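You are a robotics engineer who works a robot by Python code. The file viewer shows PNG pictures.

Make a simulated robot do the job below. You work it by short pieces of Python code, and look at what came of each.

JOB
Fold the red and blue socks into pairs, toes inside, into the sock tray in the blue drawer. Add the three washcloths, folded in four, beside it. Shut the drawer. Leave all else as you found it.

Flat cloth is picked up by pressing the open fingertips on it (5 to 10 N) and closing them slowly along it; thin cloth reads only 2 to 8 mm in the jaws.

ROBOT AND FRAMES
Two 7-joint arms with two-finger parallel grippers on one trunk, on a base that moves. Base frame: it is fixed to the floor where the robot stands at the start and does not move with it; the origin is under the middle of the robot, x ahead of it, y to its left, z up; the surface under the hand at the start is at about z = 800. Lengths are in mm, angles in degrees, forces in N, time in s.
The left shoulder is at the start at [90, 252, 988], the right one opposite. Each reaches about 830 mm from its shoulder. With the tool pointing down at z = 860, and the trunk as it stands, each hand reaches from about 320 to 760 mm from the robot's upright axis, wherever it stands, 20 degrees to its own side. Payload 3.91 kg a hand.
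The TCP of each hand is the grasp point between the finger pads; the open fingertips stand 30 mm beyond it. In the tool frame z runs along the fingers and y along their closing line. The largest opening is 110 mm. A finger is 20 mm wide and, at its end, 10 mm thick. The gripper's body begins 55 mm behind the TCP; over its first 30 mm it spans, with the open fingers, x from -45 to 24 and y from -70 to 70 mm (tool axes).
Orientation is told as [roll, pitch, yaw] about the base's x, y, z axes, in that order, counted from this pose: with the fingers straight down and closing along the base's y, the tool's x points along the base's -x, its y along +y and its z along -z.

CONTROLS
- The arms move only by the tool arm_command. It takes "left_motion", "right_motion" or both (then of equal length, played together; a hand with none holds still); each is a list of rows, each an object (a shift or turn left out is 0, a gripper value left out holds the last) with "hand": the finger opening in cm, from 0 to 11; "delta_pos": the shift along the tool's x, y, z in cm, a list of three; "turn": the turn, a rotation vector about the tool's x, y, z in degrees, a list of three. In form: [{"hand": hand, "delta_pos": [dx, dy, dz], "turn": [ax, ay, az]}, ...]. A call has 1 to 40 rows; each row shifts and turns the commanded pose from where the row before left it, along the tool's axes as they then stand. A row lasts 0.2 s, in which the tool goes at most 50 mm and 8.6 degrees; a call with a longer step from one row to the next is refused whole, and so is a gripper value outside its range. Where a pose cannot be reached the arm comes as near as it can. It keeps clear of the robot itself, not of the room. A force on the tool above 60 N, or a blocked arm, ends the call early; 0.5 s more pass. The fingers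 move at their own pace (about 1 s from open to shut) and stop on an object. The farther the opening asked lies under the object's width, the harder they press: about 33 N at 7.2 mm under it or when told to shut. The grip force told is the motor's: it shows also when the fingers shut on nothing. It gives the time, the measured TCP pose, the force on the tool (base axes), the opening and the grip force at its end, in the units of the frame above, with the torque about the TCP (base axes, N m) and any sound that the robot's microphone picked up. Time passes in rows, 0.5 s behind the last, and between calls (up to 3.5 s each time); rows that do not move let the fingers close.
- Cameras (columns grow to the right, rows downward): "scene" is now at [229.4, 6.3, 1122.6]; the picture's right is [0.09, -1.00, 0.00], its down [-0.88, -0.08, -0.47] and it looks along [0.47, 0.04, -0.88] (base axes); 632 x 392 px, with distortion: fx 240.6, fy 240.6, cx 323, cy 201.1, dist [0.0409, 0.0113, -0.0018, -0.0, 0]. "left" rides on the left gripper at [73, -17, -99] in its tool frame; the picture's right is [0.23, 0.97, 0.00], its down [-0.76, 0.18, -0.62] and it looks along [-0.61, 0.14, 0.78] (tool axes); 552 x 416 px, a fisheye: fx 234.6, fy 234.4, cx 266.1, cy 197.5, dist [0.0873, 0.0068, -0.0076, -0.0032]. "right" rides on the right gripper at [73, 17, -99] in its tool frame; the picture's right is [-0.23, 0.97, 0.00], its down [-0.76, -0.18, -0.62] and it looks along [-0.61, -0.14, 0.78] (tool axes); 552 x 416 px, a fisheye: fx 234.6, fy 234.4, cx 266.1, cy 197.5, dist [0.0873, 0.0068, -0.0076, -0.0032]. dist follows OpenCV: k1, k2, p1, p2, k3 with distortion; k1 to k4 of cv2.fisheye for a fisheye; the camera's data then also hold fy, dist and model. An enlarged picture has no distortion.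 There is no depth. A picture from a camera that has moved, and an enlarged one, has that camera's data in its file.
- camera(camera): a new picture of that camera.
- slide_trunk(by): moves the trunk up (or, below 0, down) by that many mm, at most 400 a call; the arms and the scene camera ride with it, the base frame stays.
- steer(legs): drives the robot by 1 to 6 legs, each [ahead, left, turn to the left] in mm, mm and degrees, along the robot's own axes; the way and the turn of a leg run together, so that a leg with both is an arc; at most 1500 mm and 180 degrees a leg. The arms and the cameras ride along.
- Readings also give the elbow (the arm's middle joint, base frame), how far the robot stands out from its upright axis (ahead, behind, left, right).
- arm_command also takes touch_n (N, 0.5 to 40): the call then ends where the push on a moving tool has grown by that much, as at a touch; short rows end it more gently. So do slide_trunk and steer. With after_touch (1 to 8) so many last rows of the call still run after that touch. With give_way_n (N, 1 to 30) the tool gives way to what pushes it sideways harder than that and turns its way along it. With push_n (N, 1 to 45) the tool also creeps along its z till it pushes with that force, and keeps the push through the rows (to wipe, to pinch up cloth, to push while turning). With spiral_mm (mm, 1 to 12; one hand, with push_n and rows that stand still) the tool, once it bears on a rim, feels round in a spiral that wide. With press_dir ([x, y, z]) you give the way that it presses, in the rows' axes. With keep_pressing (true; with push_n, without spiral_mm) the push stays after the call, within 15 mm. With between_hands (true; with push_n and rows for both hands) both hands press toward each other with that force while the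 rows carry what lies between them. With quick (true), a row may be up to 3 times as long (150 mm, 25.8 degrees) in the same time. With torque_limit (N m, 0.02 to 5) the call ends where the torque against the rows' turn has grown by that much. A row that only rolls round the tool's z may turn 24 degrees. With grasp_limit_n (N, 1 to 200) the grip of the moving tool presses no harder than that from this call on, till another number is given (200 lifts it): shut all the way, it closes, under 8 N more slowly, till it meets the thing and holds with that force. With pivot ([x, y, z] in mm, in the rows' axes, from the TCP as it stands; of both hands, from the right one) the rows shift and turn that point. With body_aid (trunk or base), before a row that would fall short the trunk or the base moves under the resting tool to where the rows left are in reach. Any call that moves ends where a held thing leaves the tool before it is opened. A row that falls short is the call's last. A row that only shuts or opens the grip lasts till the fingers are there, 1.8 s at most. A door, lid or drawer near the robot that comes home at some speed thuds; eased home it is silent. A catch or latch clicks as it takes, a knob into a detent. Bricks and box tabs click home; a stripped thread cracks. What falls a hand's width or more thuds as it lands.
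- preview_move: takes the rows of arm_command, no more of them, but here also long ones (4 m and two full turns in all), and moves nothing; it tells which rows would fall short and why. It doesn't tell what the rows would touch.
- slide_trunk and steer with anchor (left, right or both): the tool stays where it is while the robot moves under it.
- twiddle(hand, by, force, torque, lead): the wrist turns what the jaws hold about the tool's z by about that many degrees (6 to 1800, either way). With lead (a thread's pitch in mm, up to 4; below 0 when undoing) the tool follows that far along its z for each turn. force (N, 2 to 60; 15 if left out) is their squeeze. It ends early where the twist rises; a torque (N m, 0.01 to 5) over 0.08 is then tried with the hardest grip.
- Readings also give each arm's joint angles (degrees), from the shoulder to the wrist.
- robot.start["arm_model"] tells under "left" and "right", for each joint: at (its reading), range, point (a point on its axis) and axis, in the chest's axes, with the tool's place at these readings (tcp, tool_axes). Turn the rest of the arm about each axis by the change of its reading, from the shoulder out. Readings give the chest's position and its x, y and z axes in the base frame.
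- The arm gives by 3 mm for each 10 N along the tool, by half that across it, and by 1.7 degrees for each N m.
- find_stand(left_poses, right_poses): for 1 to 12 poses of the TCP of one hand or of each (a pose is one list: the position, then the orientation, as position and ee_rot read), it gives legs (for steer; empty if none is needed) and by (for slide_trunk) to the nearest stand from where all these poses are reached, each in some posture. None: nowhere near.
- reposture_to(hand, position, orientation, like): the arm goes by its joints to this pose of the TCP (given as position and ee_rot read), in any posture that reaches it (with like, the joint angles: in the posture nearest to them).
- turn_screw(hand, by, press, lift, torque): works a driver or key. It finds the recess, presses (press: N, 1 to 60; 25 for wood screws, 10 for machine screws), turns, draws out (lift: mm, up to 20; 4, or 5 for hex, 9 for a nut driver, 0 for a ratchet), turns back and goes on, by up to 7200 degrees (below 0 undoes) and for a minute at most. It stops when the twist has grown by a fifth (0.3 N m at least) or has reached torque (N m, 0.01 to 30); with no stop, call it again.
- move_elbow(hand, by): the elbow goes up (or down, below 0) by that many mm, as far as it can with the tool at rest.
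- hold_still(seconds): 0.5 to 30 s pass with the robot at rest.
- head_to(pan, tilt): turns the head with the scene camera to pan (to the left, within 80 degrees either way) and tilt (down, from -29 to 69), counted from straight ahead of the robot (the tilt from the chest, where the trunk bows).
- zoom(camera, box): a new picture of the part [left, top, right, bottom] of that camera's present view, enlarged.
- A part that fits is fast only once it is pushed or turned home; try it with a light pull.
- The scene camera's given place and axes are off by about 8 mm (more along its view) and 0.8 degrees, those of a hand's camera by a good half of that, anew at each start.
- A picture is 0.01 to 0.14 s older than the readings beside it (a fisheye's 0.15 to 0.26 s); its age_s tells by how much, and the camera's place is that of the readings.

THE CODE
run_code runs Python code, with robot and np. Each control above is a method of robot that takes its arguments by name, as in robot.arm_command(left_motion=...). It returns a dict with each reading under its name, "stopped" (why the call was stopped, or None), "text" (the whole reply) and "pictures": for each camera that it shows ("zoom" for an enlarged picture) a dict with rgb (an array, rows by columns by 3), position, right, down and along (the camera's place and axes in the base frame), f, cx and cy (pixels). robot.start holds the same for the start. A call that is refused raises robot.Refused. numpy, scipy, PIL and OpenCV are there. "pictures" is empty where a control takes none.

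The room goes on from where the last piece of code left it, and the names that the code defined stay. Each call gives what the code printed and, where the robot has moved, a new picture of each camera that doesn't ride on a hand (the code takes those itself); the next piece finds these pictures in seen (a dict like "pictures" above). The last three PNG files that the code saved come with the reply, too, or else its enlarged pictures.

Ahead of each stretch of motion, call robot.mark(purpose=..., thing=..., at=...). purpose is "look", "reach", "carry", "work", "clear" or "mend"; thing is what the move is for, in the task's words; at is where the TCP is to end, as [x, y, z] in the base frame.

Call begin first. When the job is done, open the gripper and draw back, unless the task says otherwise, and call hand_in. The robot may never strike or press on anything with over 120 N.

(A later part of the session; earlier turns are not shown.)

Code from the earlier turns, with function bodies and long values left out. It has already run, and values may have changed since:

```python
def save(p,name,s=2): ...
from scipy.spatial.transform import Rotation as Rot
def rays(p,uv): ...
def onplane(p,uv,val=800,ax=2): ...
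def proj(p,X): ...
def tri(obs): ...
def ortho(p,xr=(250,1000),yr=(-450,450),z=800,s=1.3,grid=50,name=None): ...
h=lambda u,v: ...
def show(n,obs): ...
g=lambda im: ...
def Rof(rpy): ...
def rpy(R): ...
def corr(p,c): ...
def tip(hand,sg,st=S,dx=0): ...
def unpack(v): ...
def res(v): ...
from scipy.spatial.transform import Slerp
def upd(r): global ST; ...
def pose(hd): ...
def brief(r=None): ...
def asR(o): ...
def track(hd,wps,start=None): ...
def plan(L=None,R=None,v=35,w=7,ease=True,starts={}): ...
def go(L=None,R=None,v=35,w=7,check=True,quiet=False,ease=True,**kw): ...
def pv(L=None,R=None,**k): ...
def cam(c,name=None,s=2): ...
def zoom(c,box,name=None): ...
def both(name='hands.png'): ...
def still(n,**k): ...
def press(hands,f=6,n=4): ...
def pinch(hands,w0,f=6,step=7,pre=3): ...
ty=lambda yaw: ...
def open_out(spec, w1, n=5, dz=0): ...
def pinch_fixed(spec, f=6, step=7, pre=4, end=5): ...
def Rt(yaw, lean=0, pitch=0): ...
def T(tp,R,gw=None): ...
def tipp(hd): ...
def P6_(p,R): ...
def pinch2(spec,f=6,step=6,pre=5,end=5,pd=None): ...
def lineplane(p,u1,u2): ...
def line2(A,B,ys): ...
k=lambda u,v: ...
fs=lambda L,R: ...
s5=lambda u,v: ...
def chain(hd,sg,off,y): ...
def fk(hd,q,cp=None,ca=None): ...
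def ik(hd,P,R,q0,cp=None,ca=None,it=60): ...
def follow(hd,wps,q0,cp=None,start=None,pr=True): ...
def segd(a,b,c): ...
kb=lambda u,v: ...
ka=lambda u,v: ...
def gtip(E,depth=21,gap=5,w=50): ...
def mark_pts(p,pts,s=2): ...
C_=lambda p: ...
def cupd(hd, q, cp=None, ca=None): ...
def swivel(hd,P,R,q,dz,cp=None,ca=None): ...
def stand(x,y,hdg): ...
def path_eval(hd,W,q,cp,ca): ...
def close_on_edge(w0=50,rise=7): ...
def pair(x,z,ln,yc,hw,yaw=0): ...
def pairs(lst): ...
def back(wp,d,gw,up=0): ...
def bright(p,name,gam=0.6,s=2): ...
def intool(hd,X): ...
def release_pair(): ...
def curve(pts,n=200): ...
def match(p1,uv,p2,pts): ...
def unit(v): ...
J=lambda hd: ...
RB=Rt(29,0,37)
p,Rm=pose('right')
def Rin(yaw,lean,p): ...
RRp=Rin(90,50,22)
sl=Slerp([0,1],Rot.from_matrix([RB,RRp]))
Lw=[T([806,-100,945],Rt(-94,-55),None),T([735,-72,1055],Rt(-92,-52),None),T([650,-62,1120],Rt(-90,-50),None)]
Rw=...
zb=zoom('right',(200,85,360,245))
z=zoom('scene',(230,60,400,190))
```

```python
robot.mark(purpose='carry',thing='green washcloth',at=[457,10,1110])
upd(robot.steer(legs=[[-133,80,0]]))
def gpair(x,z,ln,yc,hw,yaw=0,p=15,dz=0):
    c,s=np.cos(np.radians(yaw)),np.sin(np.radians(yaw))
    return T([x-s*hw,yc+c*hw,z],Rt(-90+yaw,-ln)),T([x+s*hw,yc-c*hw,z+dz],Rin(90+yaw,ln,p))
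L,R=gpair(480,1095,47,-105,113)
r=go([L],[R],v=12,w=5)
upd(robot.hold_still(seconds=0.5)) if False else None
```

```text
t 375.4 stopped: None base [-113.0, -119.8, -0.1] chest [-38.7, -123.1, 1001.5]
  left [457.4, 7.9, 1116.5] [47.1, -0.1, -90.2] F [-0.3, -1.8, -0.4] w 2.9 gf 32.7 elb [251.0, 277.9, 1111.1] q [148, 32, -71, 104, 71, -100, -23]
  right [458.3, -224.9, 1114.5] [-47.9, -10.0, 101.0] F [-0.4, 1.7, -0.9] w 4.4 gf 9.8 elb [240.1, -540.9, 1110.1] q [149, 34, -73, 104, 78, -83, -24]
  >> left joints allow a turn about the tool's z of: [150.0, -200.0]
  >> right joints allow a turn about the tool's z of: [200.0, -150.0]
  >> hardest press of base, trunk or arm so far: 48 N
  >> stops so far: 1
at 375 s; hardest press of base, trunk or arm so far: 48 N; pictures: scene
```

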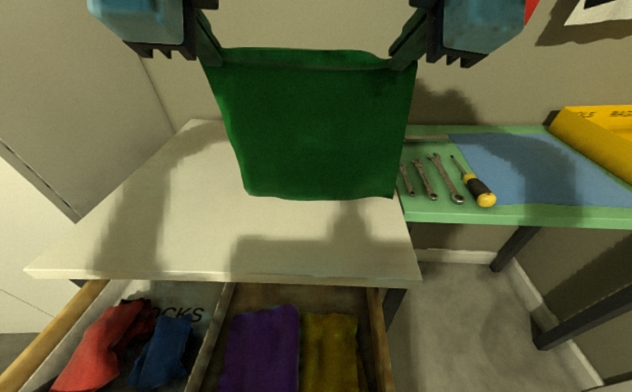

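```python
a,b=both(); ps=cam('scene','s.png'); zb=zoom('right',(200,85,360,245)); bright(zb,'zb.png',0.6)
```

```text
at 377 s; hardest press of base, trunk or arm so far: 48 N; pictures: hands.png, s.png, zb.png
```

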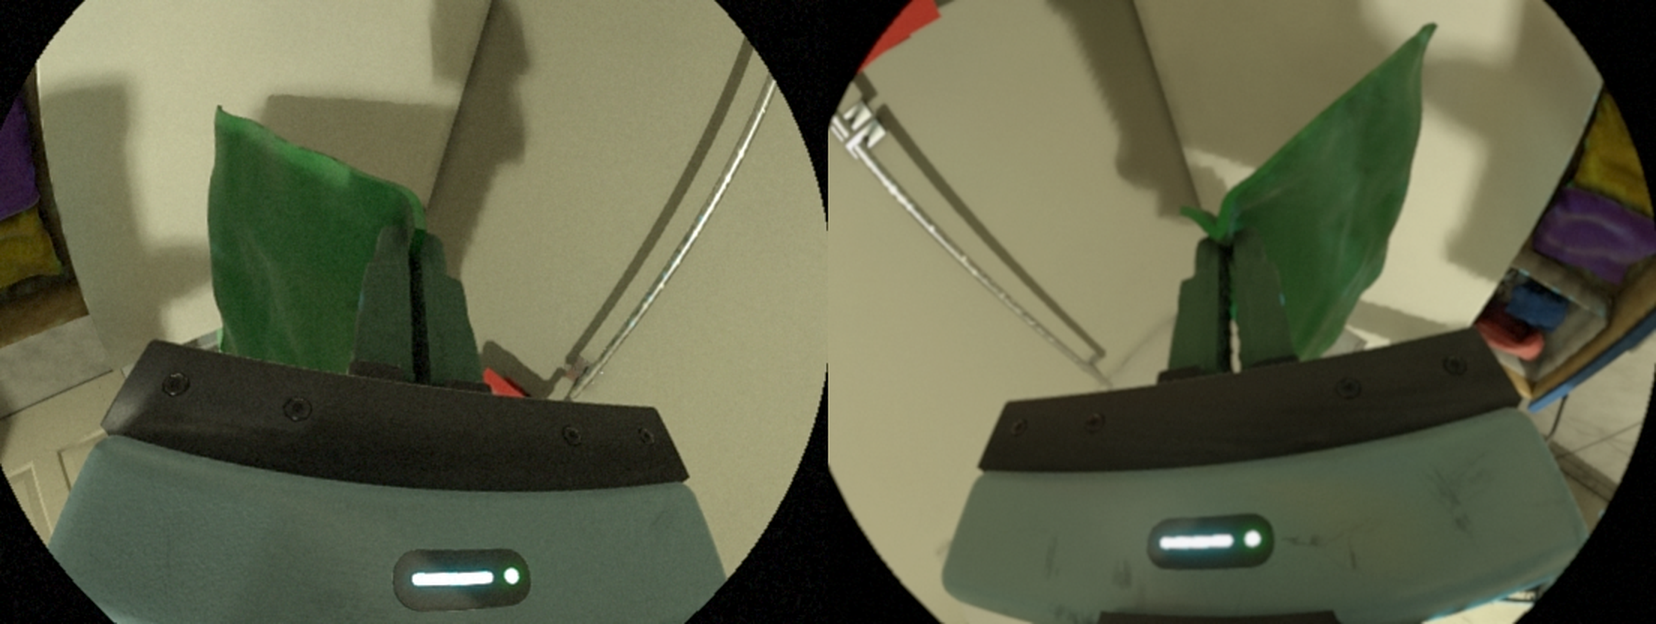

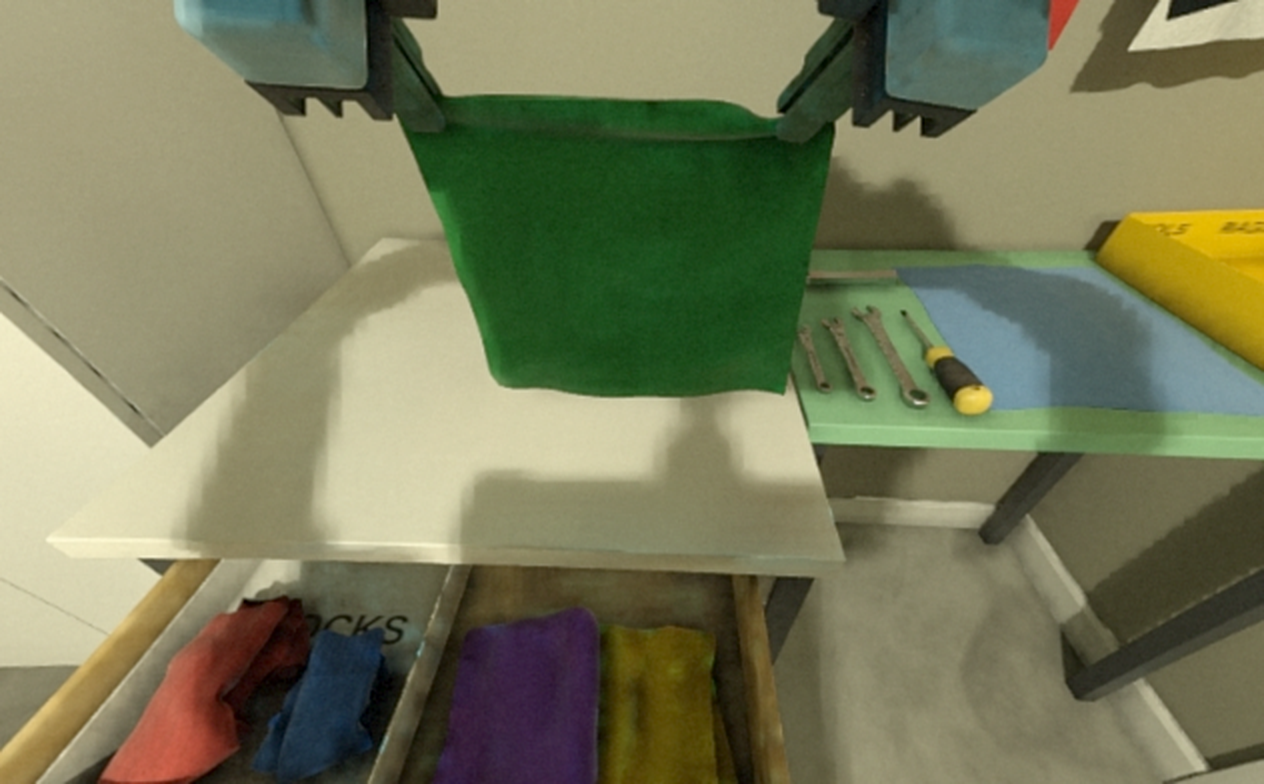

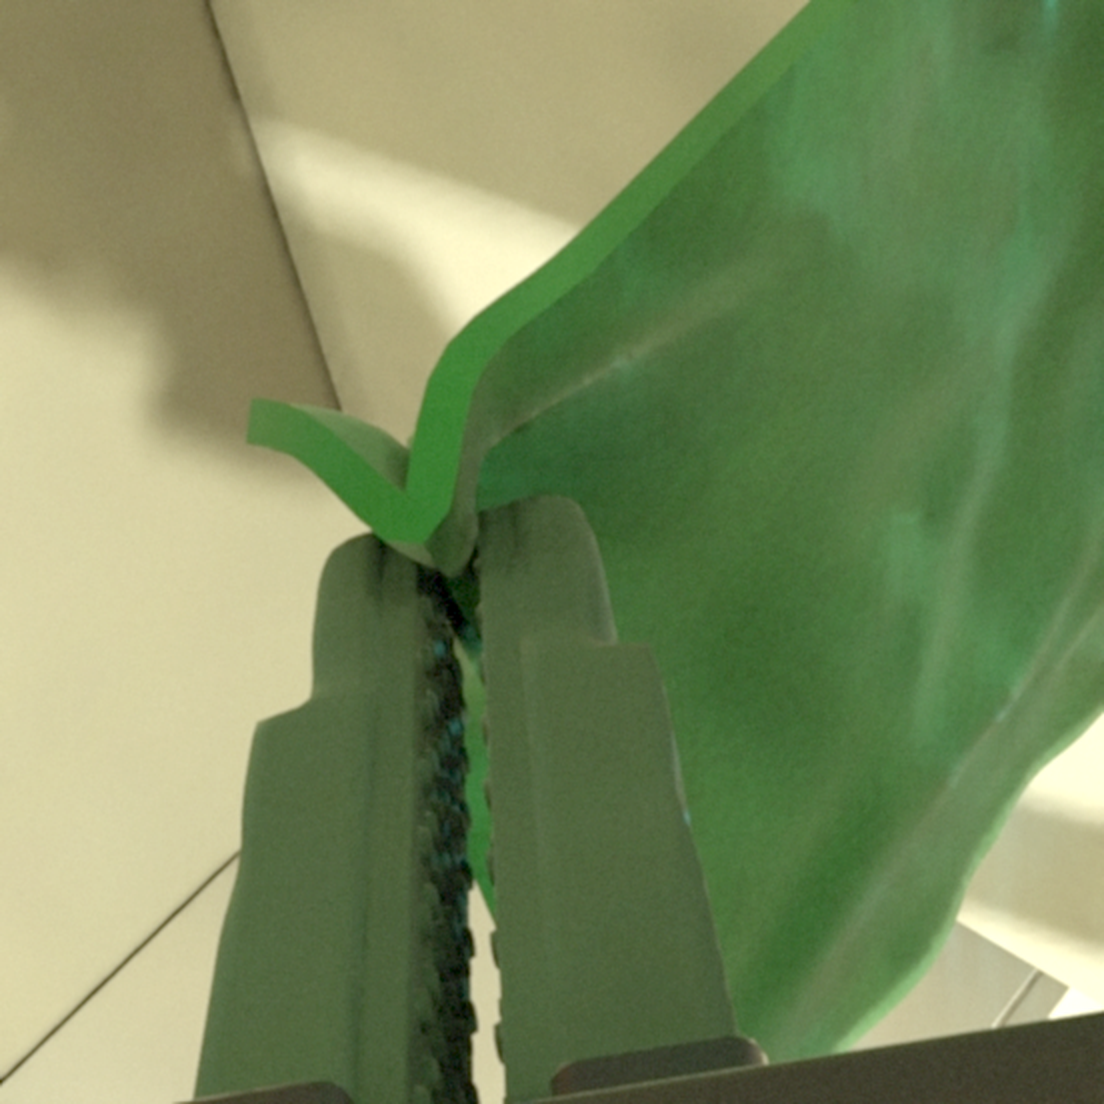

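```python
print(tri([(ps,h(497,381)),(a,ka(219,106))]),tri([(ps,h(784,392)),(b,kb(1435,24))]))
print(onplane(ps,[h(497,381),h(650,397),h(784,392)],485,0))
print(tipp('left'),tipp('right'))
```

```text
(array([499.5,  15.4, 865.9]), [0.7854875702848227, 1.2126811015525956]) (array([ 475.4, -256.6,  874.3]), [0.8505685754537343, 1.4470268078585582])
[[ 485.    11.1  876.6]
 [ 485.  -133.1  857.5]
 [ 485.  -261.8  864.6]]
[ 479.4    7.8 1096.1] [ 479.5 -217.2 1094.7]
at 377 s; hardest press of base, trunk or arm so far: 48 N; pictures: none, as the robot has not moved
```

```python
def gpairs(lst,**k):
    pr=[gpair(*x,**k) for x in lst]; return [p[0] for p in pr],[p[1] for p in pr]
yc=-105; hw=110.5
robot.mark(purpose='work',thing='green washcloth',at=[585,yc+hw,930])
L,R=gpairs([(470,1046,45,yc,hw),(482,1031,45,yc,hw),(510,1016,45,yc,hw),(556,968,45,yc,hw),(602,916,45,yc,hw)],dz=-4)
r=go(L,R,v=[14,9,12,17,17],quiet=True)
a,b=both(); ps=cam('scene','s.png'); brief()
```

```text
t 381.7 stopped: None base [-113.0, -119.8, -0.1] chest [-39.0, -123.1, 1002.3]
  left [580.6, 6.6, 936.3] [45.1, 0.1, -89.9] F [-0.6, -0.7, -0.4] w 2.9 gf 33.3 elb [282.9, 263.0, 1015.1] q [130, 29, -82, 91, 53, -79, -26]
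  right [581.8, -223.0, 933.1] [-46.0, -10.6, 100.7] F [-0.4, 0.8, -0.7] w 4.4 gf 9.5 elb [276.0, -520.8, 1014.0] q [130, 31, -83, 91, 62, -63, -30]
  >> left joints allow a turn about the tool's z of: [160.0, -260.0]
  >> right joints allow a turn about the tool's z of: [260.0, -150.0]
  >> hardest press of base, trunk or arm so far: 48 N
  >> stops so far: 1
at 382 s; hardest press of base, trunk or arm so far: 48 N; pictures: scene, hands.png, s.png
```

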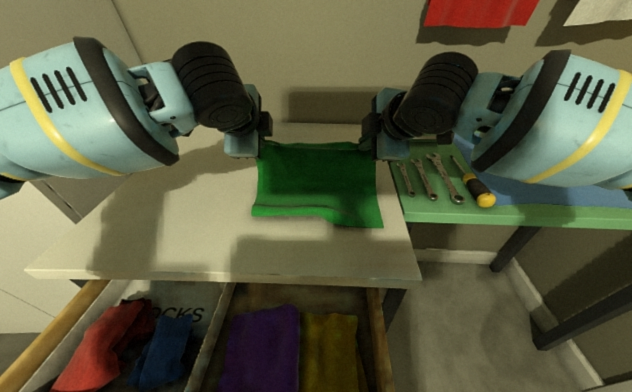

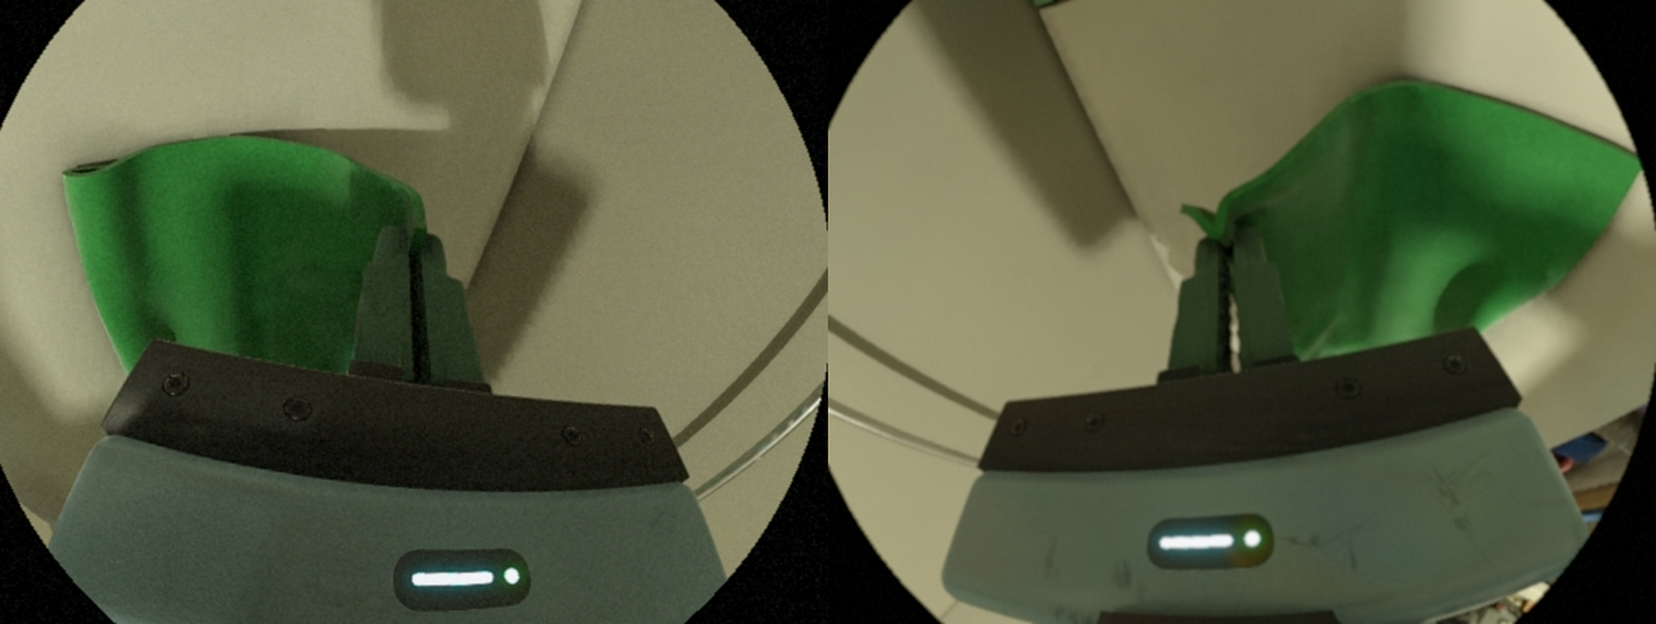

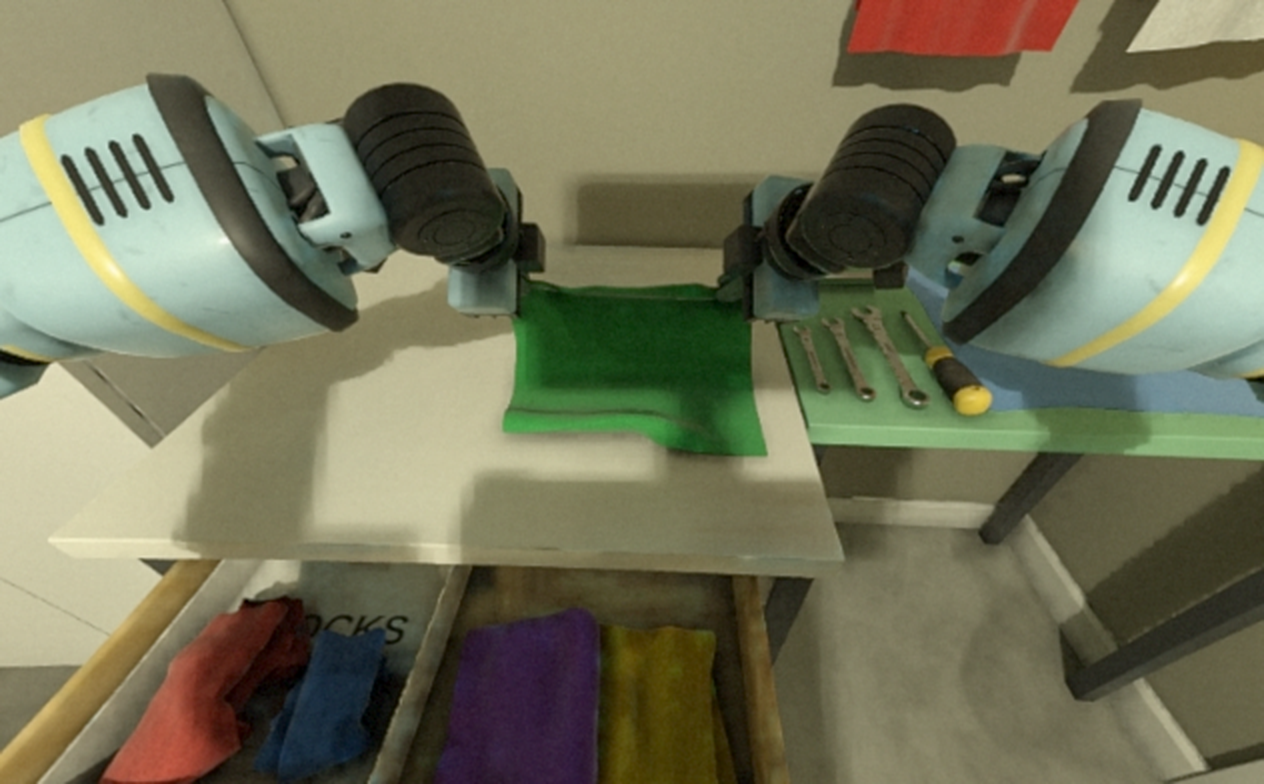

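```python
lst=[(520,1010,42,yc,hw),(420,1048,35,yc,hw),(335,1036,28,yc,hw),(332,1000,28,yc,hw),(420,998,36,yc,hw),(490,985,43,yc,hw),(545,945,45,yc,hw),(580,912,45,yc,hw)]
L,R=gpairs(lst,dz=-4)
pv(L[:4],R[:4],v=25); pv(L,R,v=35)
```

```text
15 rows: left hand would fall short: row 13 (row 13: the arm would meet the robot's body; short by 16.0 mm and 2.0 degrees; another posture of the arm reaches the last pose; with body_aid the robot looks for a place from which the rows are in reach)
19 rows: left hand would fall short: row 9 (row 9: the arm would meet the robot's body; short by 6.0 mm and 0.0 degrees; another posture of the arm reaches the last pose; with body_aid the robot looks for a place from which the rows are in reach)
at 382 s; hardest press of base, trunk or arm so far: 48 N; pictures: scene
```

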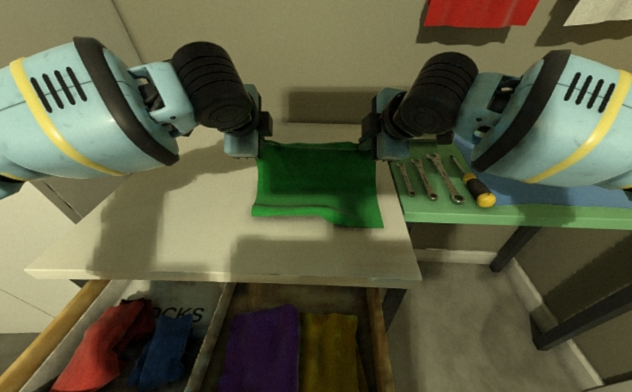

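```python
for ln,x0,y0 in((18,335,-105),(12,335,-105),(20,338,-118),(10,332,-112)):
    lst=[(520,1010,38,yc,hw),(420,1046,ln+6,y0,hw),(x0,1030,ln,y0,hw),(x0,1000,ln,y0,hw),(420,998,ln+12,y0,hw),(490,985,40,yc,hw),(545,945,45,yc,hw),(580,912,45,yc,hw)]
    L,R=gpairs(lst,dz=-4); print(ln,x0,y0); pv(L,R,v=22)
```

```text
18 335 -105
29 rows: every row is in reach
12 335 -105
29 rows: every row is in reach
20 338 -118
29 rows: every row is in reach
10 332 -112
29 rows: every row is in reach
at 382 s; hardest press of base, trunk or arm so far: 48 N; pictures: scene
```

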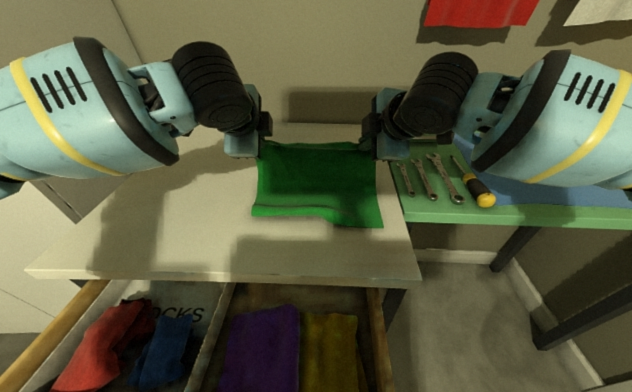

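```python
robot.mark(purpose='mend',thing='green washcloth',at=[475,yc+hw,1005])
lst=[(525,1005,38,yc,hw),(425,1046,24,yc,hw),(332,1040,16,yc,hw),(326,1004,16,yc,hw),(350,996,19,yc,hw),(425,996,30,yc,hw),(495,982,41,yc,hw),(548,945,45,yc,hw)]
L,R=gpairs(lst,dz=-4)
r=go(L,R,v=[24,24,18,10,10,17,17,15],w=5)
a,b=both(); ps=cam('scene','s.png')
```

```text
t 389.1 stopped: None base [-113.1, -119.8, -0.1] chest [-38.5, -123.2, 999.9]
  left [528.0, 5.0, 966.2] [44.6, 0.1, -90.0] F [-0.6, -0.3, -0.3] w 2.9 gf 32.7 elb [269.1, 281.9, 1051.2] q [138, 33, -86, 102, 60, -83, -19]
  right [527.8, -223.3, 960.8] [-46.3, -10.5, 100.9] F [-0.4, 0.6, -0.9] w 4.4 gf 9.7 elb [262.0, -544.0, 1030.1] q [134, 35, -82, 103, 63, -69, -24]
  >> left joints allow a turn about the tool's z of: [160.0, -260.0]
  >> right joints allow a turn about the tool's z of: [260.0, -160.0]
  >> hardest press of base, trunk or arm so far: 48 N
  >> stops so far: 1
at 390 s; hardest press of base, trunk or arm so far: 48 N; pictures: scene, hands.png, s.png
```

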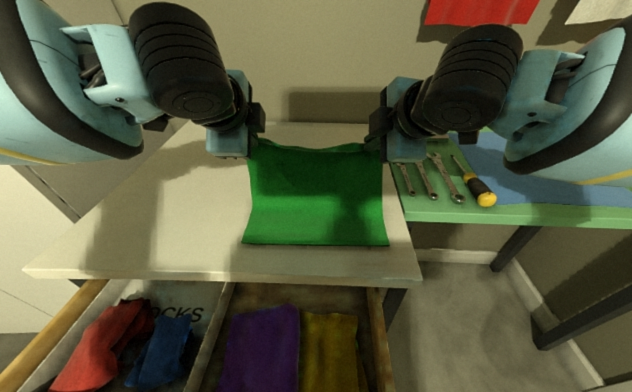

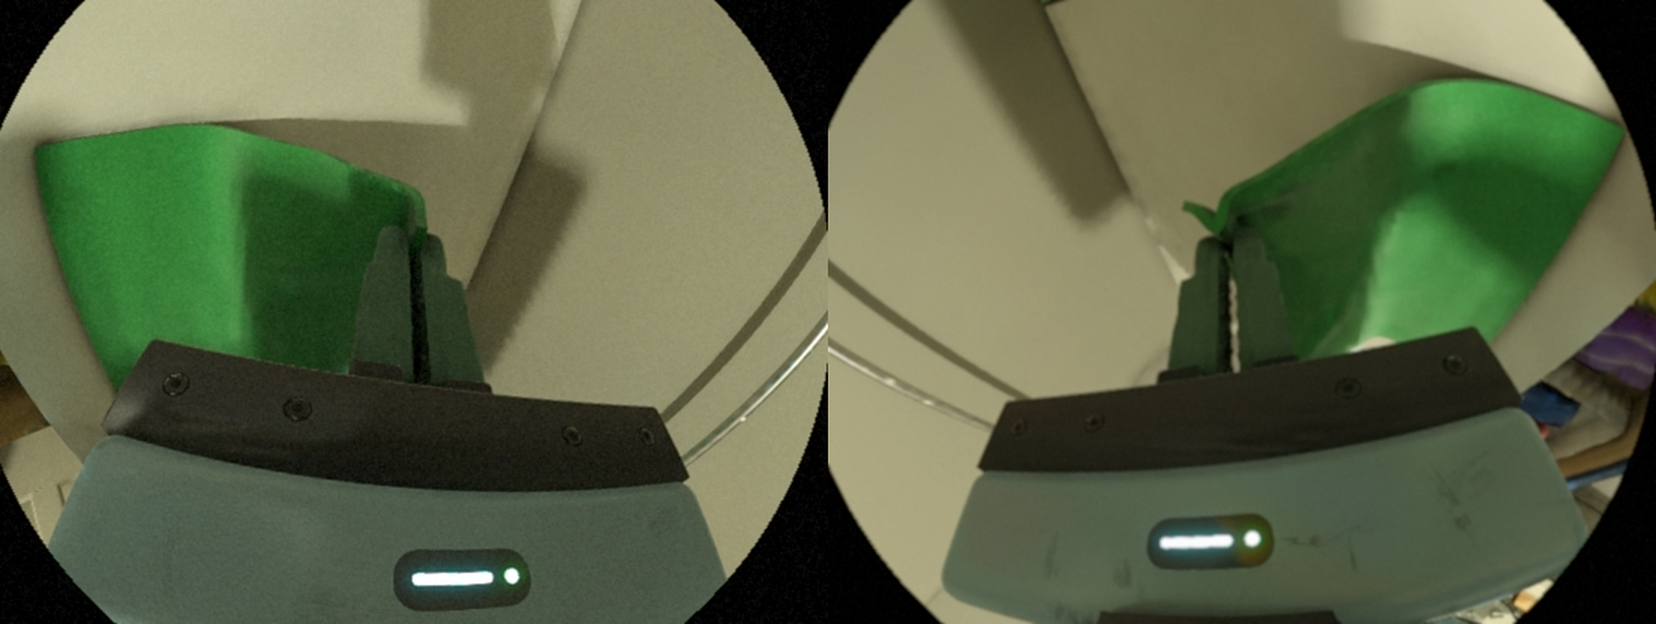

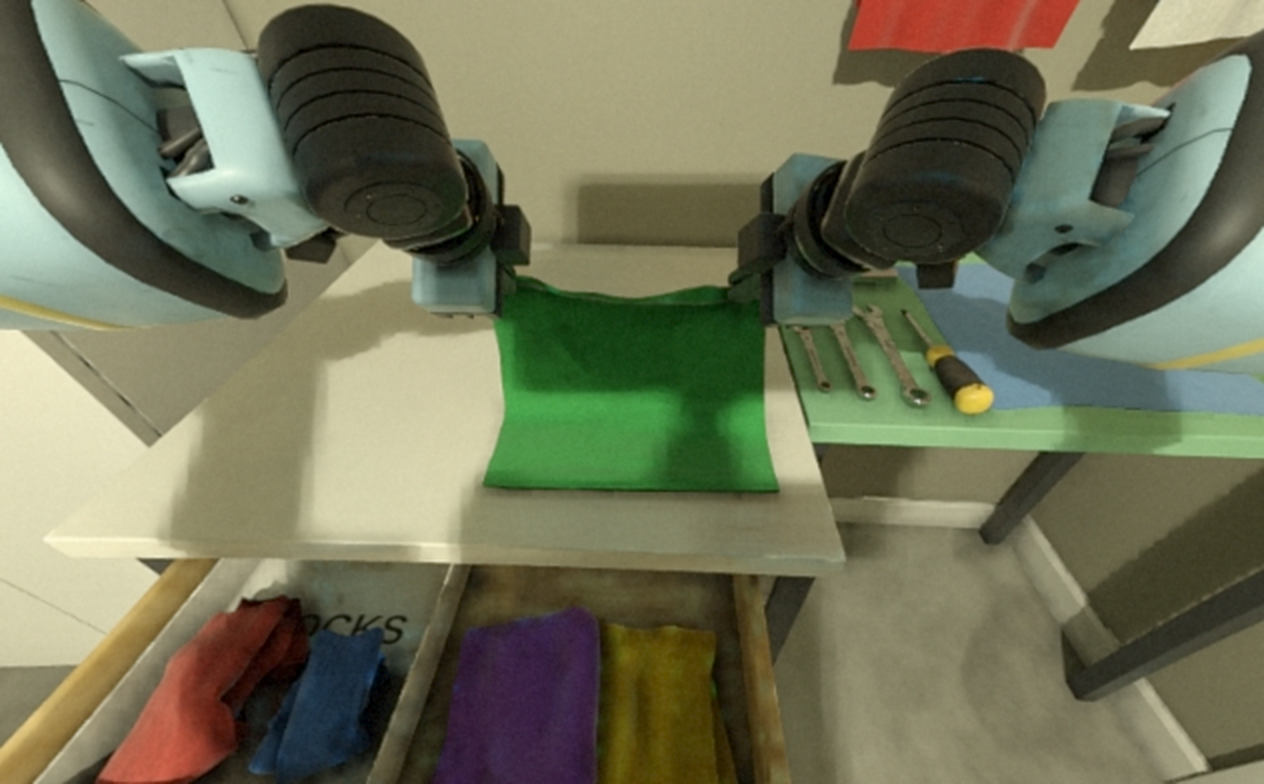

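```python
print(onplane(a,[ka(36,149)],804).round(),onplane(b,[kb(1624,129)],804).round(),onplane(ps,[h(484,485),h(630,489),h(778,489)],804).round())
# left side edge length: points on plane y=const from left cam
yL=onplane(a,[ka(36,149)],804)[0,1]
for yy in(yL-2,yL-6):
    P=onplane(a,[ka(*q) for q in[(36,149),(100,133),(170,124),(215,125),(260,135),(320,155),(380,177),(410,190),(422,215)]],yy,1); print(P[:,[0,2]].round().tolist(),np.linalg.norm(np.diff(P,axis=0),axis=1).sum())
print(tipp('left'),tipp('right'))
zb=zoom('right',(200,85,360,245)); bright(zb,'zb.png',0.6)
```

```text
[[425.  22. 804.]] [[ 416. -251.  804.]] [[ 419.   22.  804.]
 [ 414. -115.  804.]
 [ 415. -253.  804.]]
[[424.0, 796.0], [460.0, 790.0], [500.0, 793.0], [524.0, 806.0], [540.0, 835.0], [553.0, 877.0], [564.0, 910.0], [567.0, 927.0], [553.0, 947.0]] 257.2383655178998
[[423.0, 780.0], [461.0, 773.0], [504.0, 776.0], [529.0, 791.0], [546.0, 822.0], [560.0, 866.0], [572.0, 903.0], [576.0, 920.0], [560.0, 942.0]] 275.82303453937544
[549.1   5.  944.8] [ 548.4 -215.5  940.4]
at 390 s; hardest press of base, trunk or arm so far: 48 N; pictures: zb.png
```

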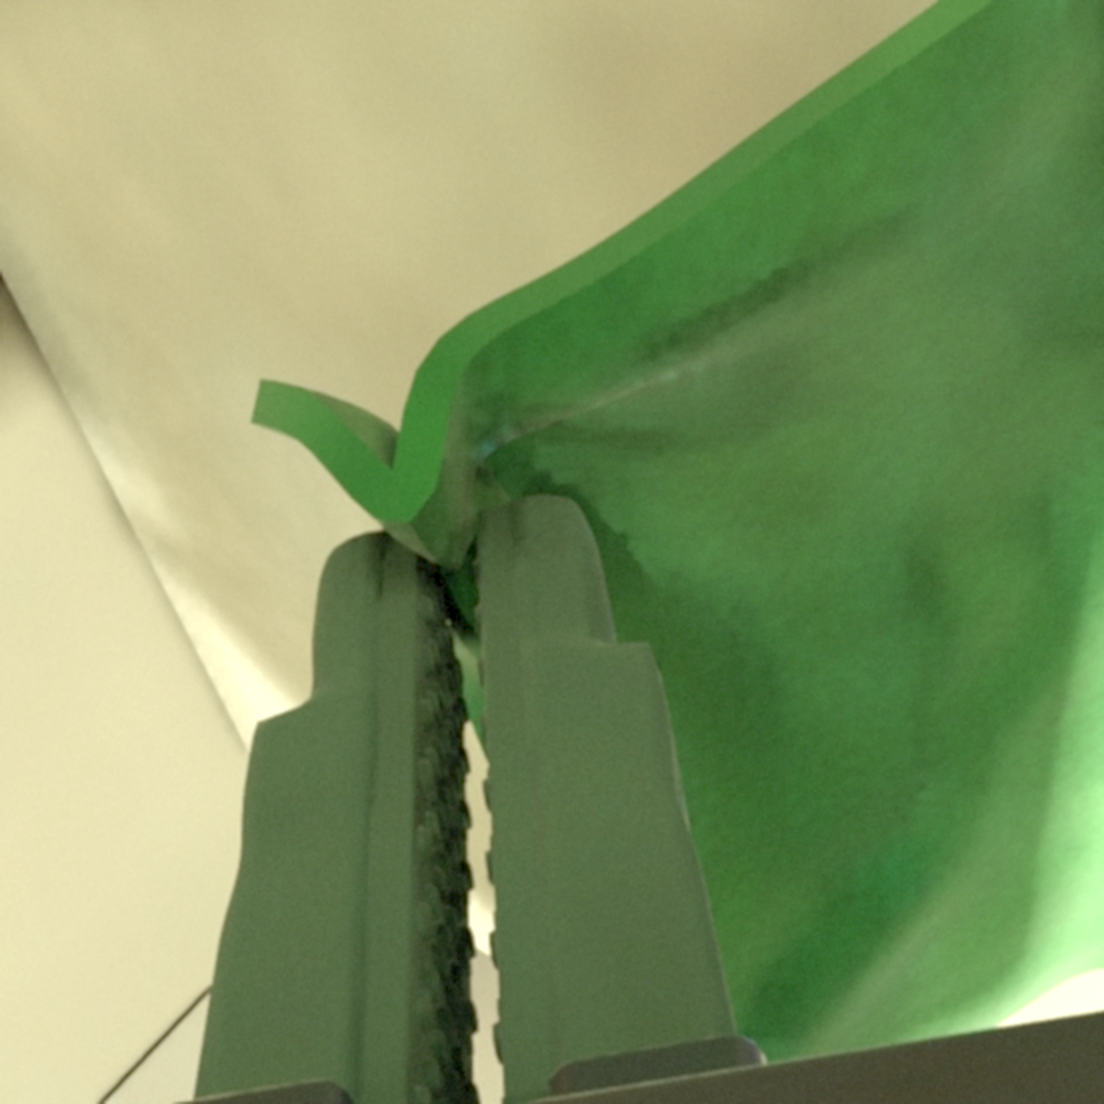

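```python
yc=-107
robot.mark(purpose='work',thing='green washcloth',at=[437,yc+hw,844])
L,R=gpairs([(548,912,45,yc,hw),(514,898,45,yc,hw,0),(481,866,45,yc,hw,0.5),(458,823,45,yc,hw,0.5)],dz=-1)
r=go(L,R,v=[12,13,14,14],quiet=True); brief()
za=zoom('left',(195,70,355,270)); bright(za,'za.png',0.65); zb=zoom('right',(175,70,335,270)); bright(zb,'zb.png',0.65)
```

```text
t 392.9 stopped: None base [-113.0, -119.8, -0.1] chest [-38.9, -123.3, 1001.3]
  left [436.1, 3.2, 843.4] [45.3, -0.3, -89.4] F [-0.5, -0.3, -0.3] w 2.9 gf 32.6 elb [260.2, 308.1, 991.0] q [127, 38, -93, 126, 44, -87, 1]
  right [437.9, -225.3, 843.8] [-45.7, -10.5, 101.2] F [-0.2, 0.5, -0.7] w 4.4 gf 9.4 elb [242.9, -576.9, 971.9] q [122, 42, -89, 126, 44, -70, -6]
  >> left joints allow a turn about the tool's z of: [200.0, -260.0]
  >> right joints allow a turn about the tool's z of: [260.0, -210.0]
  >> hardest press of base, trunk or arm so far: 48 N
  >> stops so far: 1
at 393 s; hardest press of base, trunk or arm so far: 48 N; pictures: scene, za.png, zb.png
```

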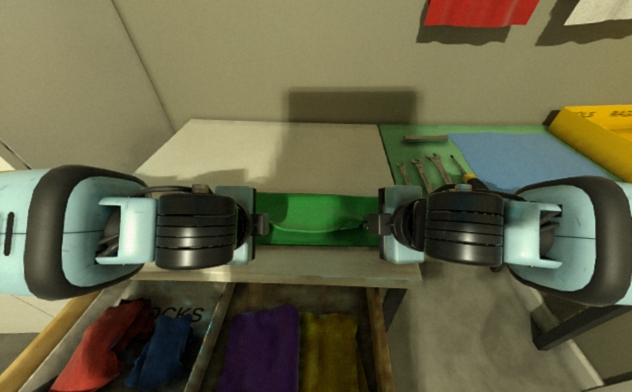

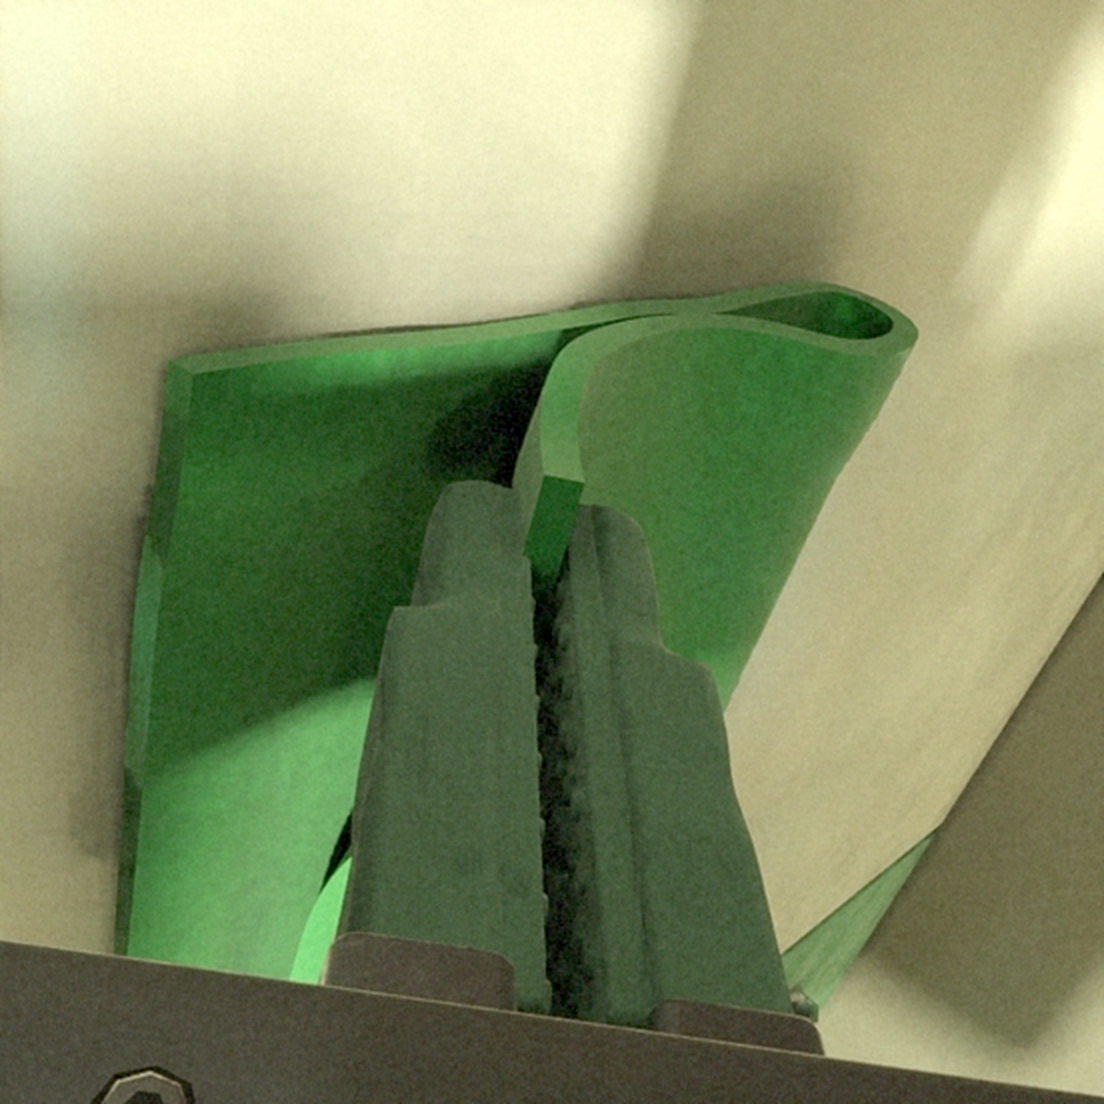

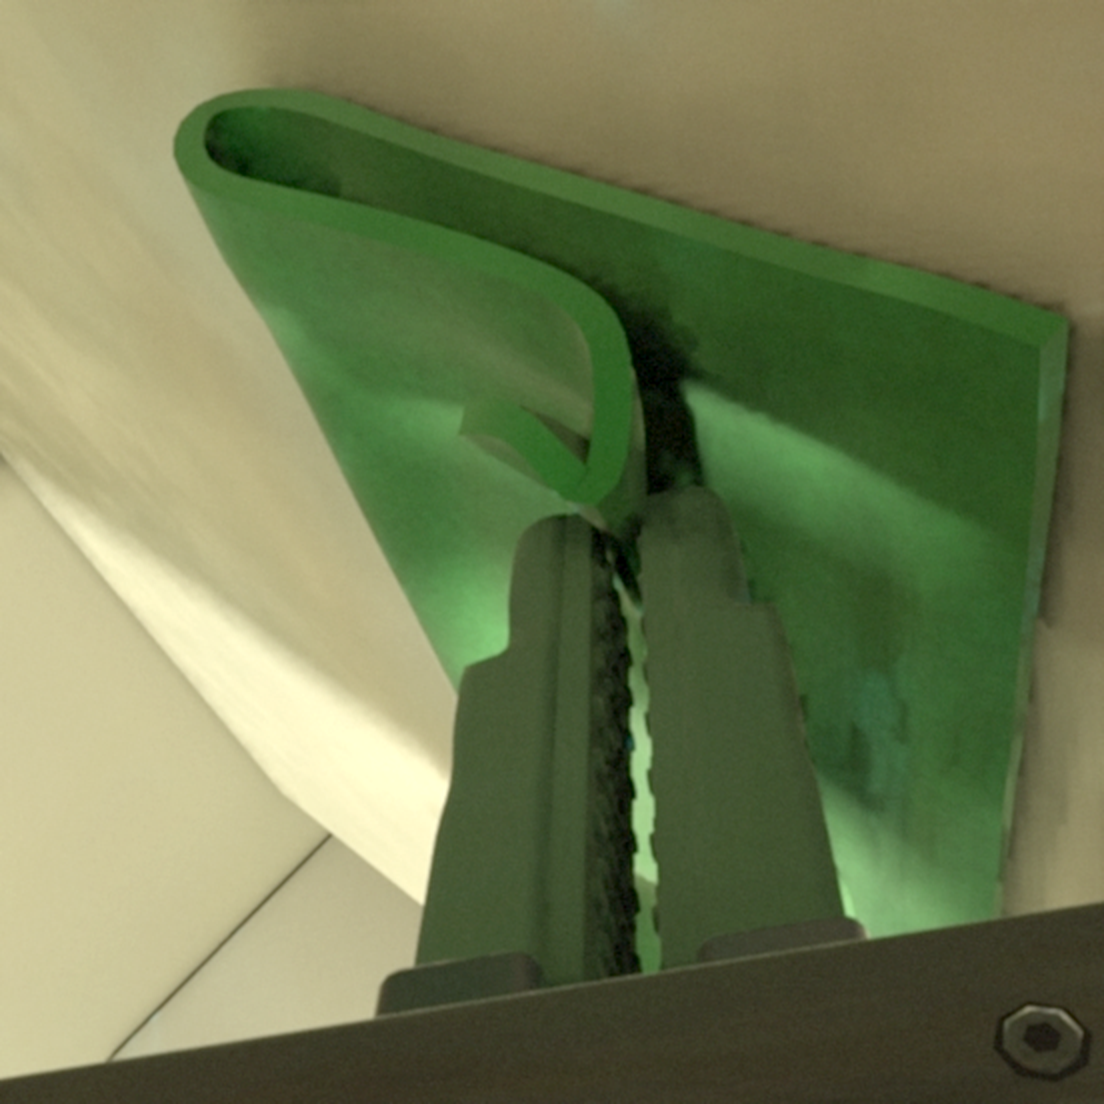

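```python
def chain(p,pts):
    P=np.array([onplane(p,[h(u,v)],z)[0] for u,v,z in pts]); print(P.round().tolist(),np.linalg.norm(np.diff(P,axis=0),axis=1).sum().round())
print('L lower'); chain(za,[(190,372,805),(800,288,804),(912,335,814)])
print('L upper'); chain(za,[(912,335,814),(860,350,821),(700,320,810),(575,355,814),(560,440,826),(562,480,832)])
print('R lower'); chain(zb,[(1042,345,805),(290,100,804),(185,145,814)])
print('R upper'); chain(zb,[(185,145,814),(240,195,822),(520,275,811),(610,340,814),(600,480,826),(465,415,820)])
print(tipp('left'),tipp('right'))
```

```text
L lower
[[422.0, 23.0, 805.0], [542.0, 21.0, 804.0], [572.0, 14.0, 814.0]] 152.0
L upper
[[572.0, 14.0, 814.0], [535.0, 19.0, 821.0], [504.0, 22.0, 810.0], [471.0, 22.0, 814.0], [456.0, 20.0, 826.0], [449.0, 19.0, 832.0]] 132.0
R lower
[[416.0, -252.0, 805.0], [530.0, -255.0, 804.0], [546.0, -251.0, 814.0]] 134.0
R upper
[[546.0, -251.0, 814.0], [520.0, -254.0, 822.0], [481.0, -245.0, 811.0], [464.0, -243.0, 814.0], [458.0, -234.0, 826.0], [491.0, -226.0, 820.0]] 137.0
[457.4   3.3 822.3] [ 458.2 -217.4  823.2]
at 393 s; hardest press of base, trunk or arm so far: 48 N; pictures: none, as the robot has not moved
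```

```python
def release_pair(back={'left':16,'right':16}):
    m={}
    for hd in('left','right'):
        p,Rm=pose(hd); up=Rm.T@np.array([0,0,1.]); bk=Rm.T@np.array([-1.,0,0]); k=back[hd]/20
        m[hd+'_motion']=[{'delta_pos':(-0.2*up+k*bk).tolist()},{'delta_pos':(-0.15*up+k*bk).tolist()},{'hand':1.6,'delta_pos':(0.2*up-0.1*bk).tolist()},{'hand':1.6,'delta_pos':(0.2*up-0.1*bk).tolist()},{'hand':1.6},
          {'delta_pos':(0.7*bk+0.3*up).tolist()},{'delta_pos':(1.0*bk+0.6*up).tolist()},{'delta_pos':(1.0*bk+1.2*up).tolist()},{'delta_pos':(0.6*bk+1.8*up).tolist()}]
    return upd(robot.arm_command(**m))
robot.mark(purpose='clear',thing='green washcloth',at=[386,3,883])
release_pair({'left':17,'right':10}); brief()
za=zoom('left',(195,70,355,270)); bright(za,'za.png',0.65); zb=zoom('right',(175,50,335,250)); bright(zb,'zb.png',0.65); z=zoom('scene',(230,170,400,270)); bright(z,'z.png',0.65)
```

```text
t 395.1 stopped: None base [-113.1, -119.8, -0.1] chest [-38.9, -123.3, 1001.5]
  left [387.9, 2.9, 882.8] [45.3, -0.4, -89.5] F [-0.3, 0.1, -0.5] w 15.8 gf 0.1 elb [257.2, 311.1, 1015.0] q [132, 38, -90, 134, 50, -94, 5]
  right [396.6, -225.5, 883.0] [-45.7, -10.5, 101.2] F [-0.2, 0.8, -0.9] w 16.5 gf 0.1 elb [239.0, -581.9, 995.2] q [127, 43, -86, 134, 50, -77, -2]
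  >> left joints allow a turn about the tool's z of: [190.0, -190.0]
  >> right joints allow a turn about the tool's z of: [220.0, -190.0]
  >> hardest press of base, trunk or arm so far: 48 N
  >> stops so far: 1
at 395 s; hardest press of base, trunk or arm so far: 48 N; pictures: scene, za.png, zb.png, z.png
```

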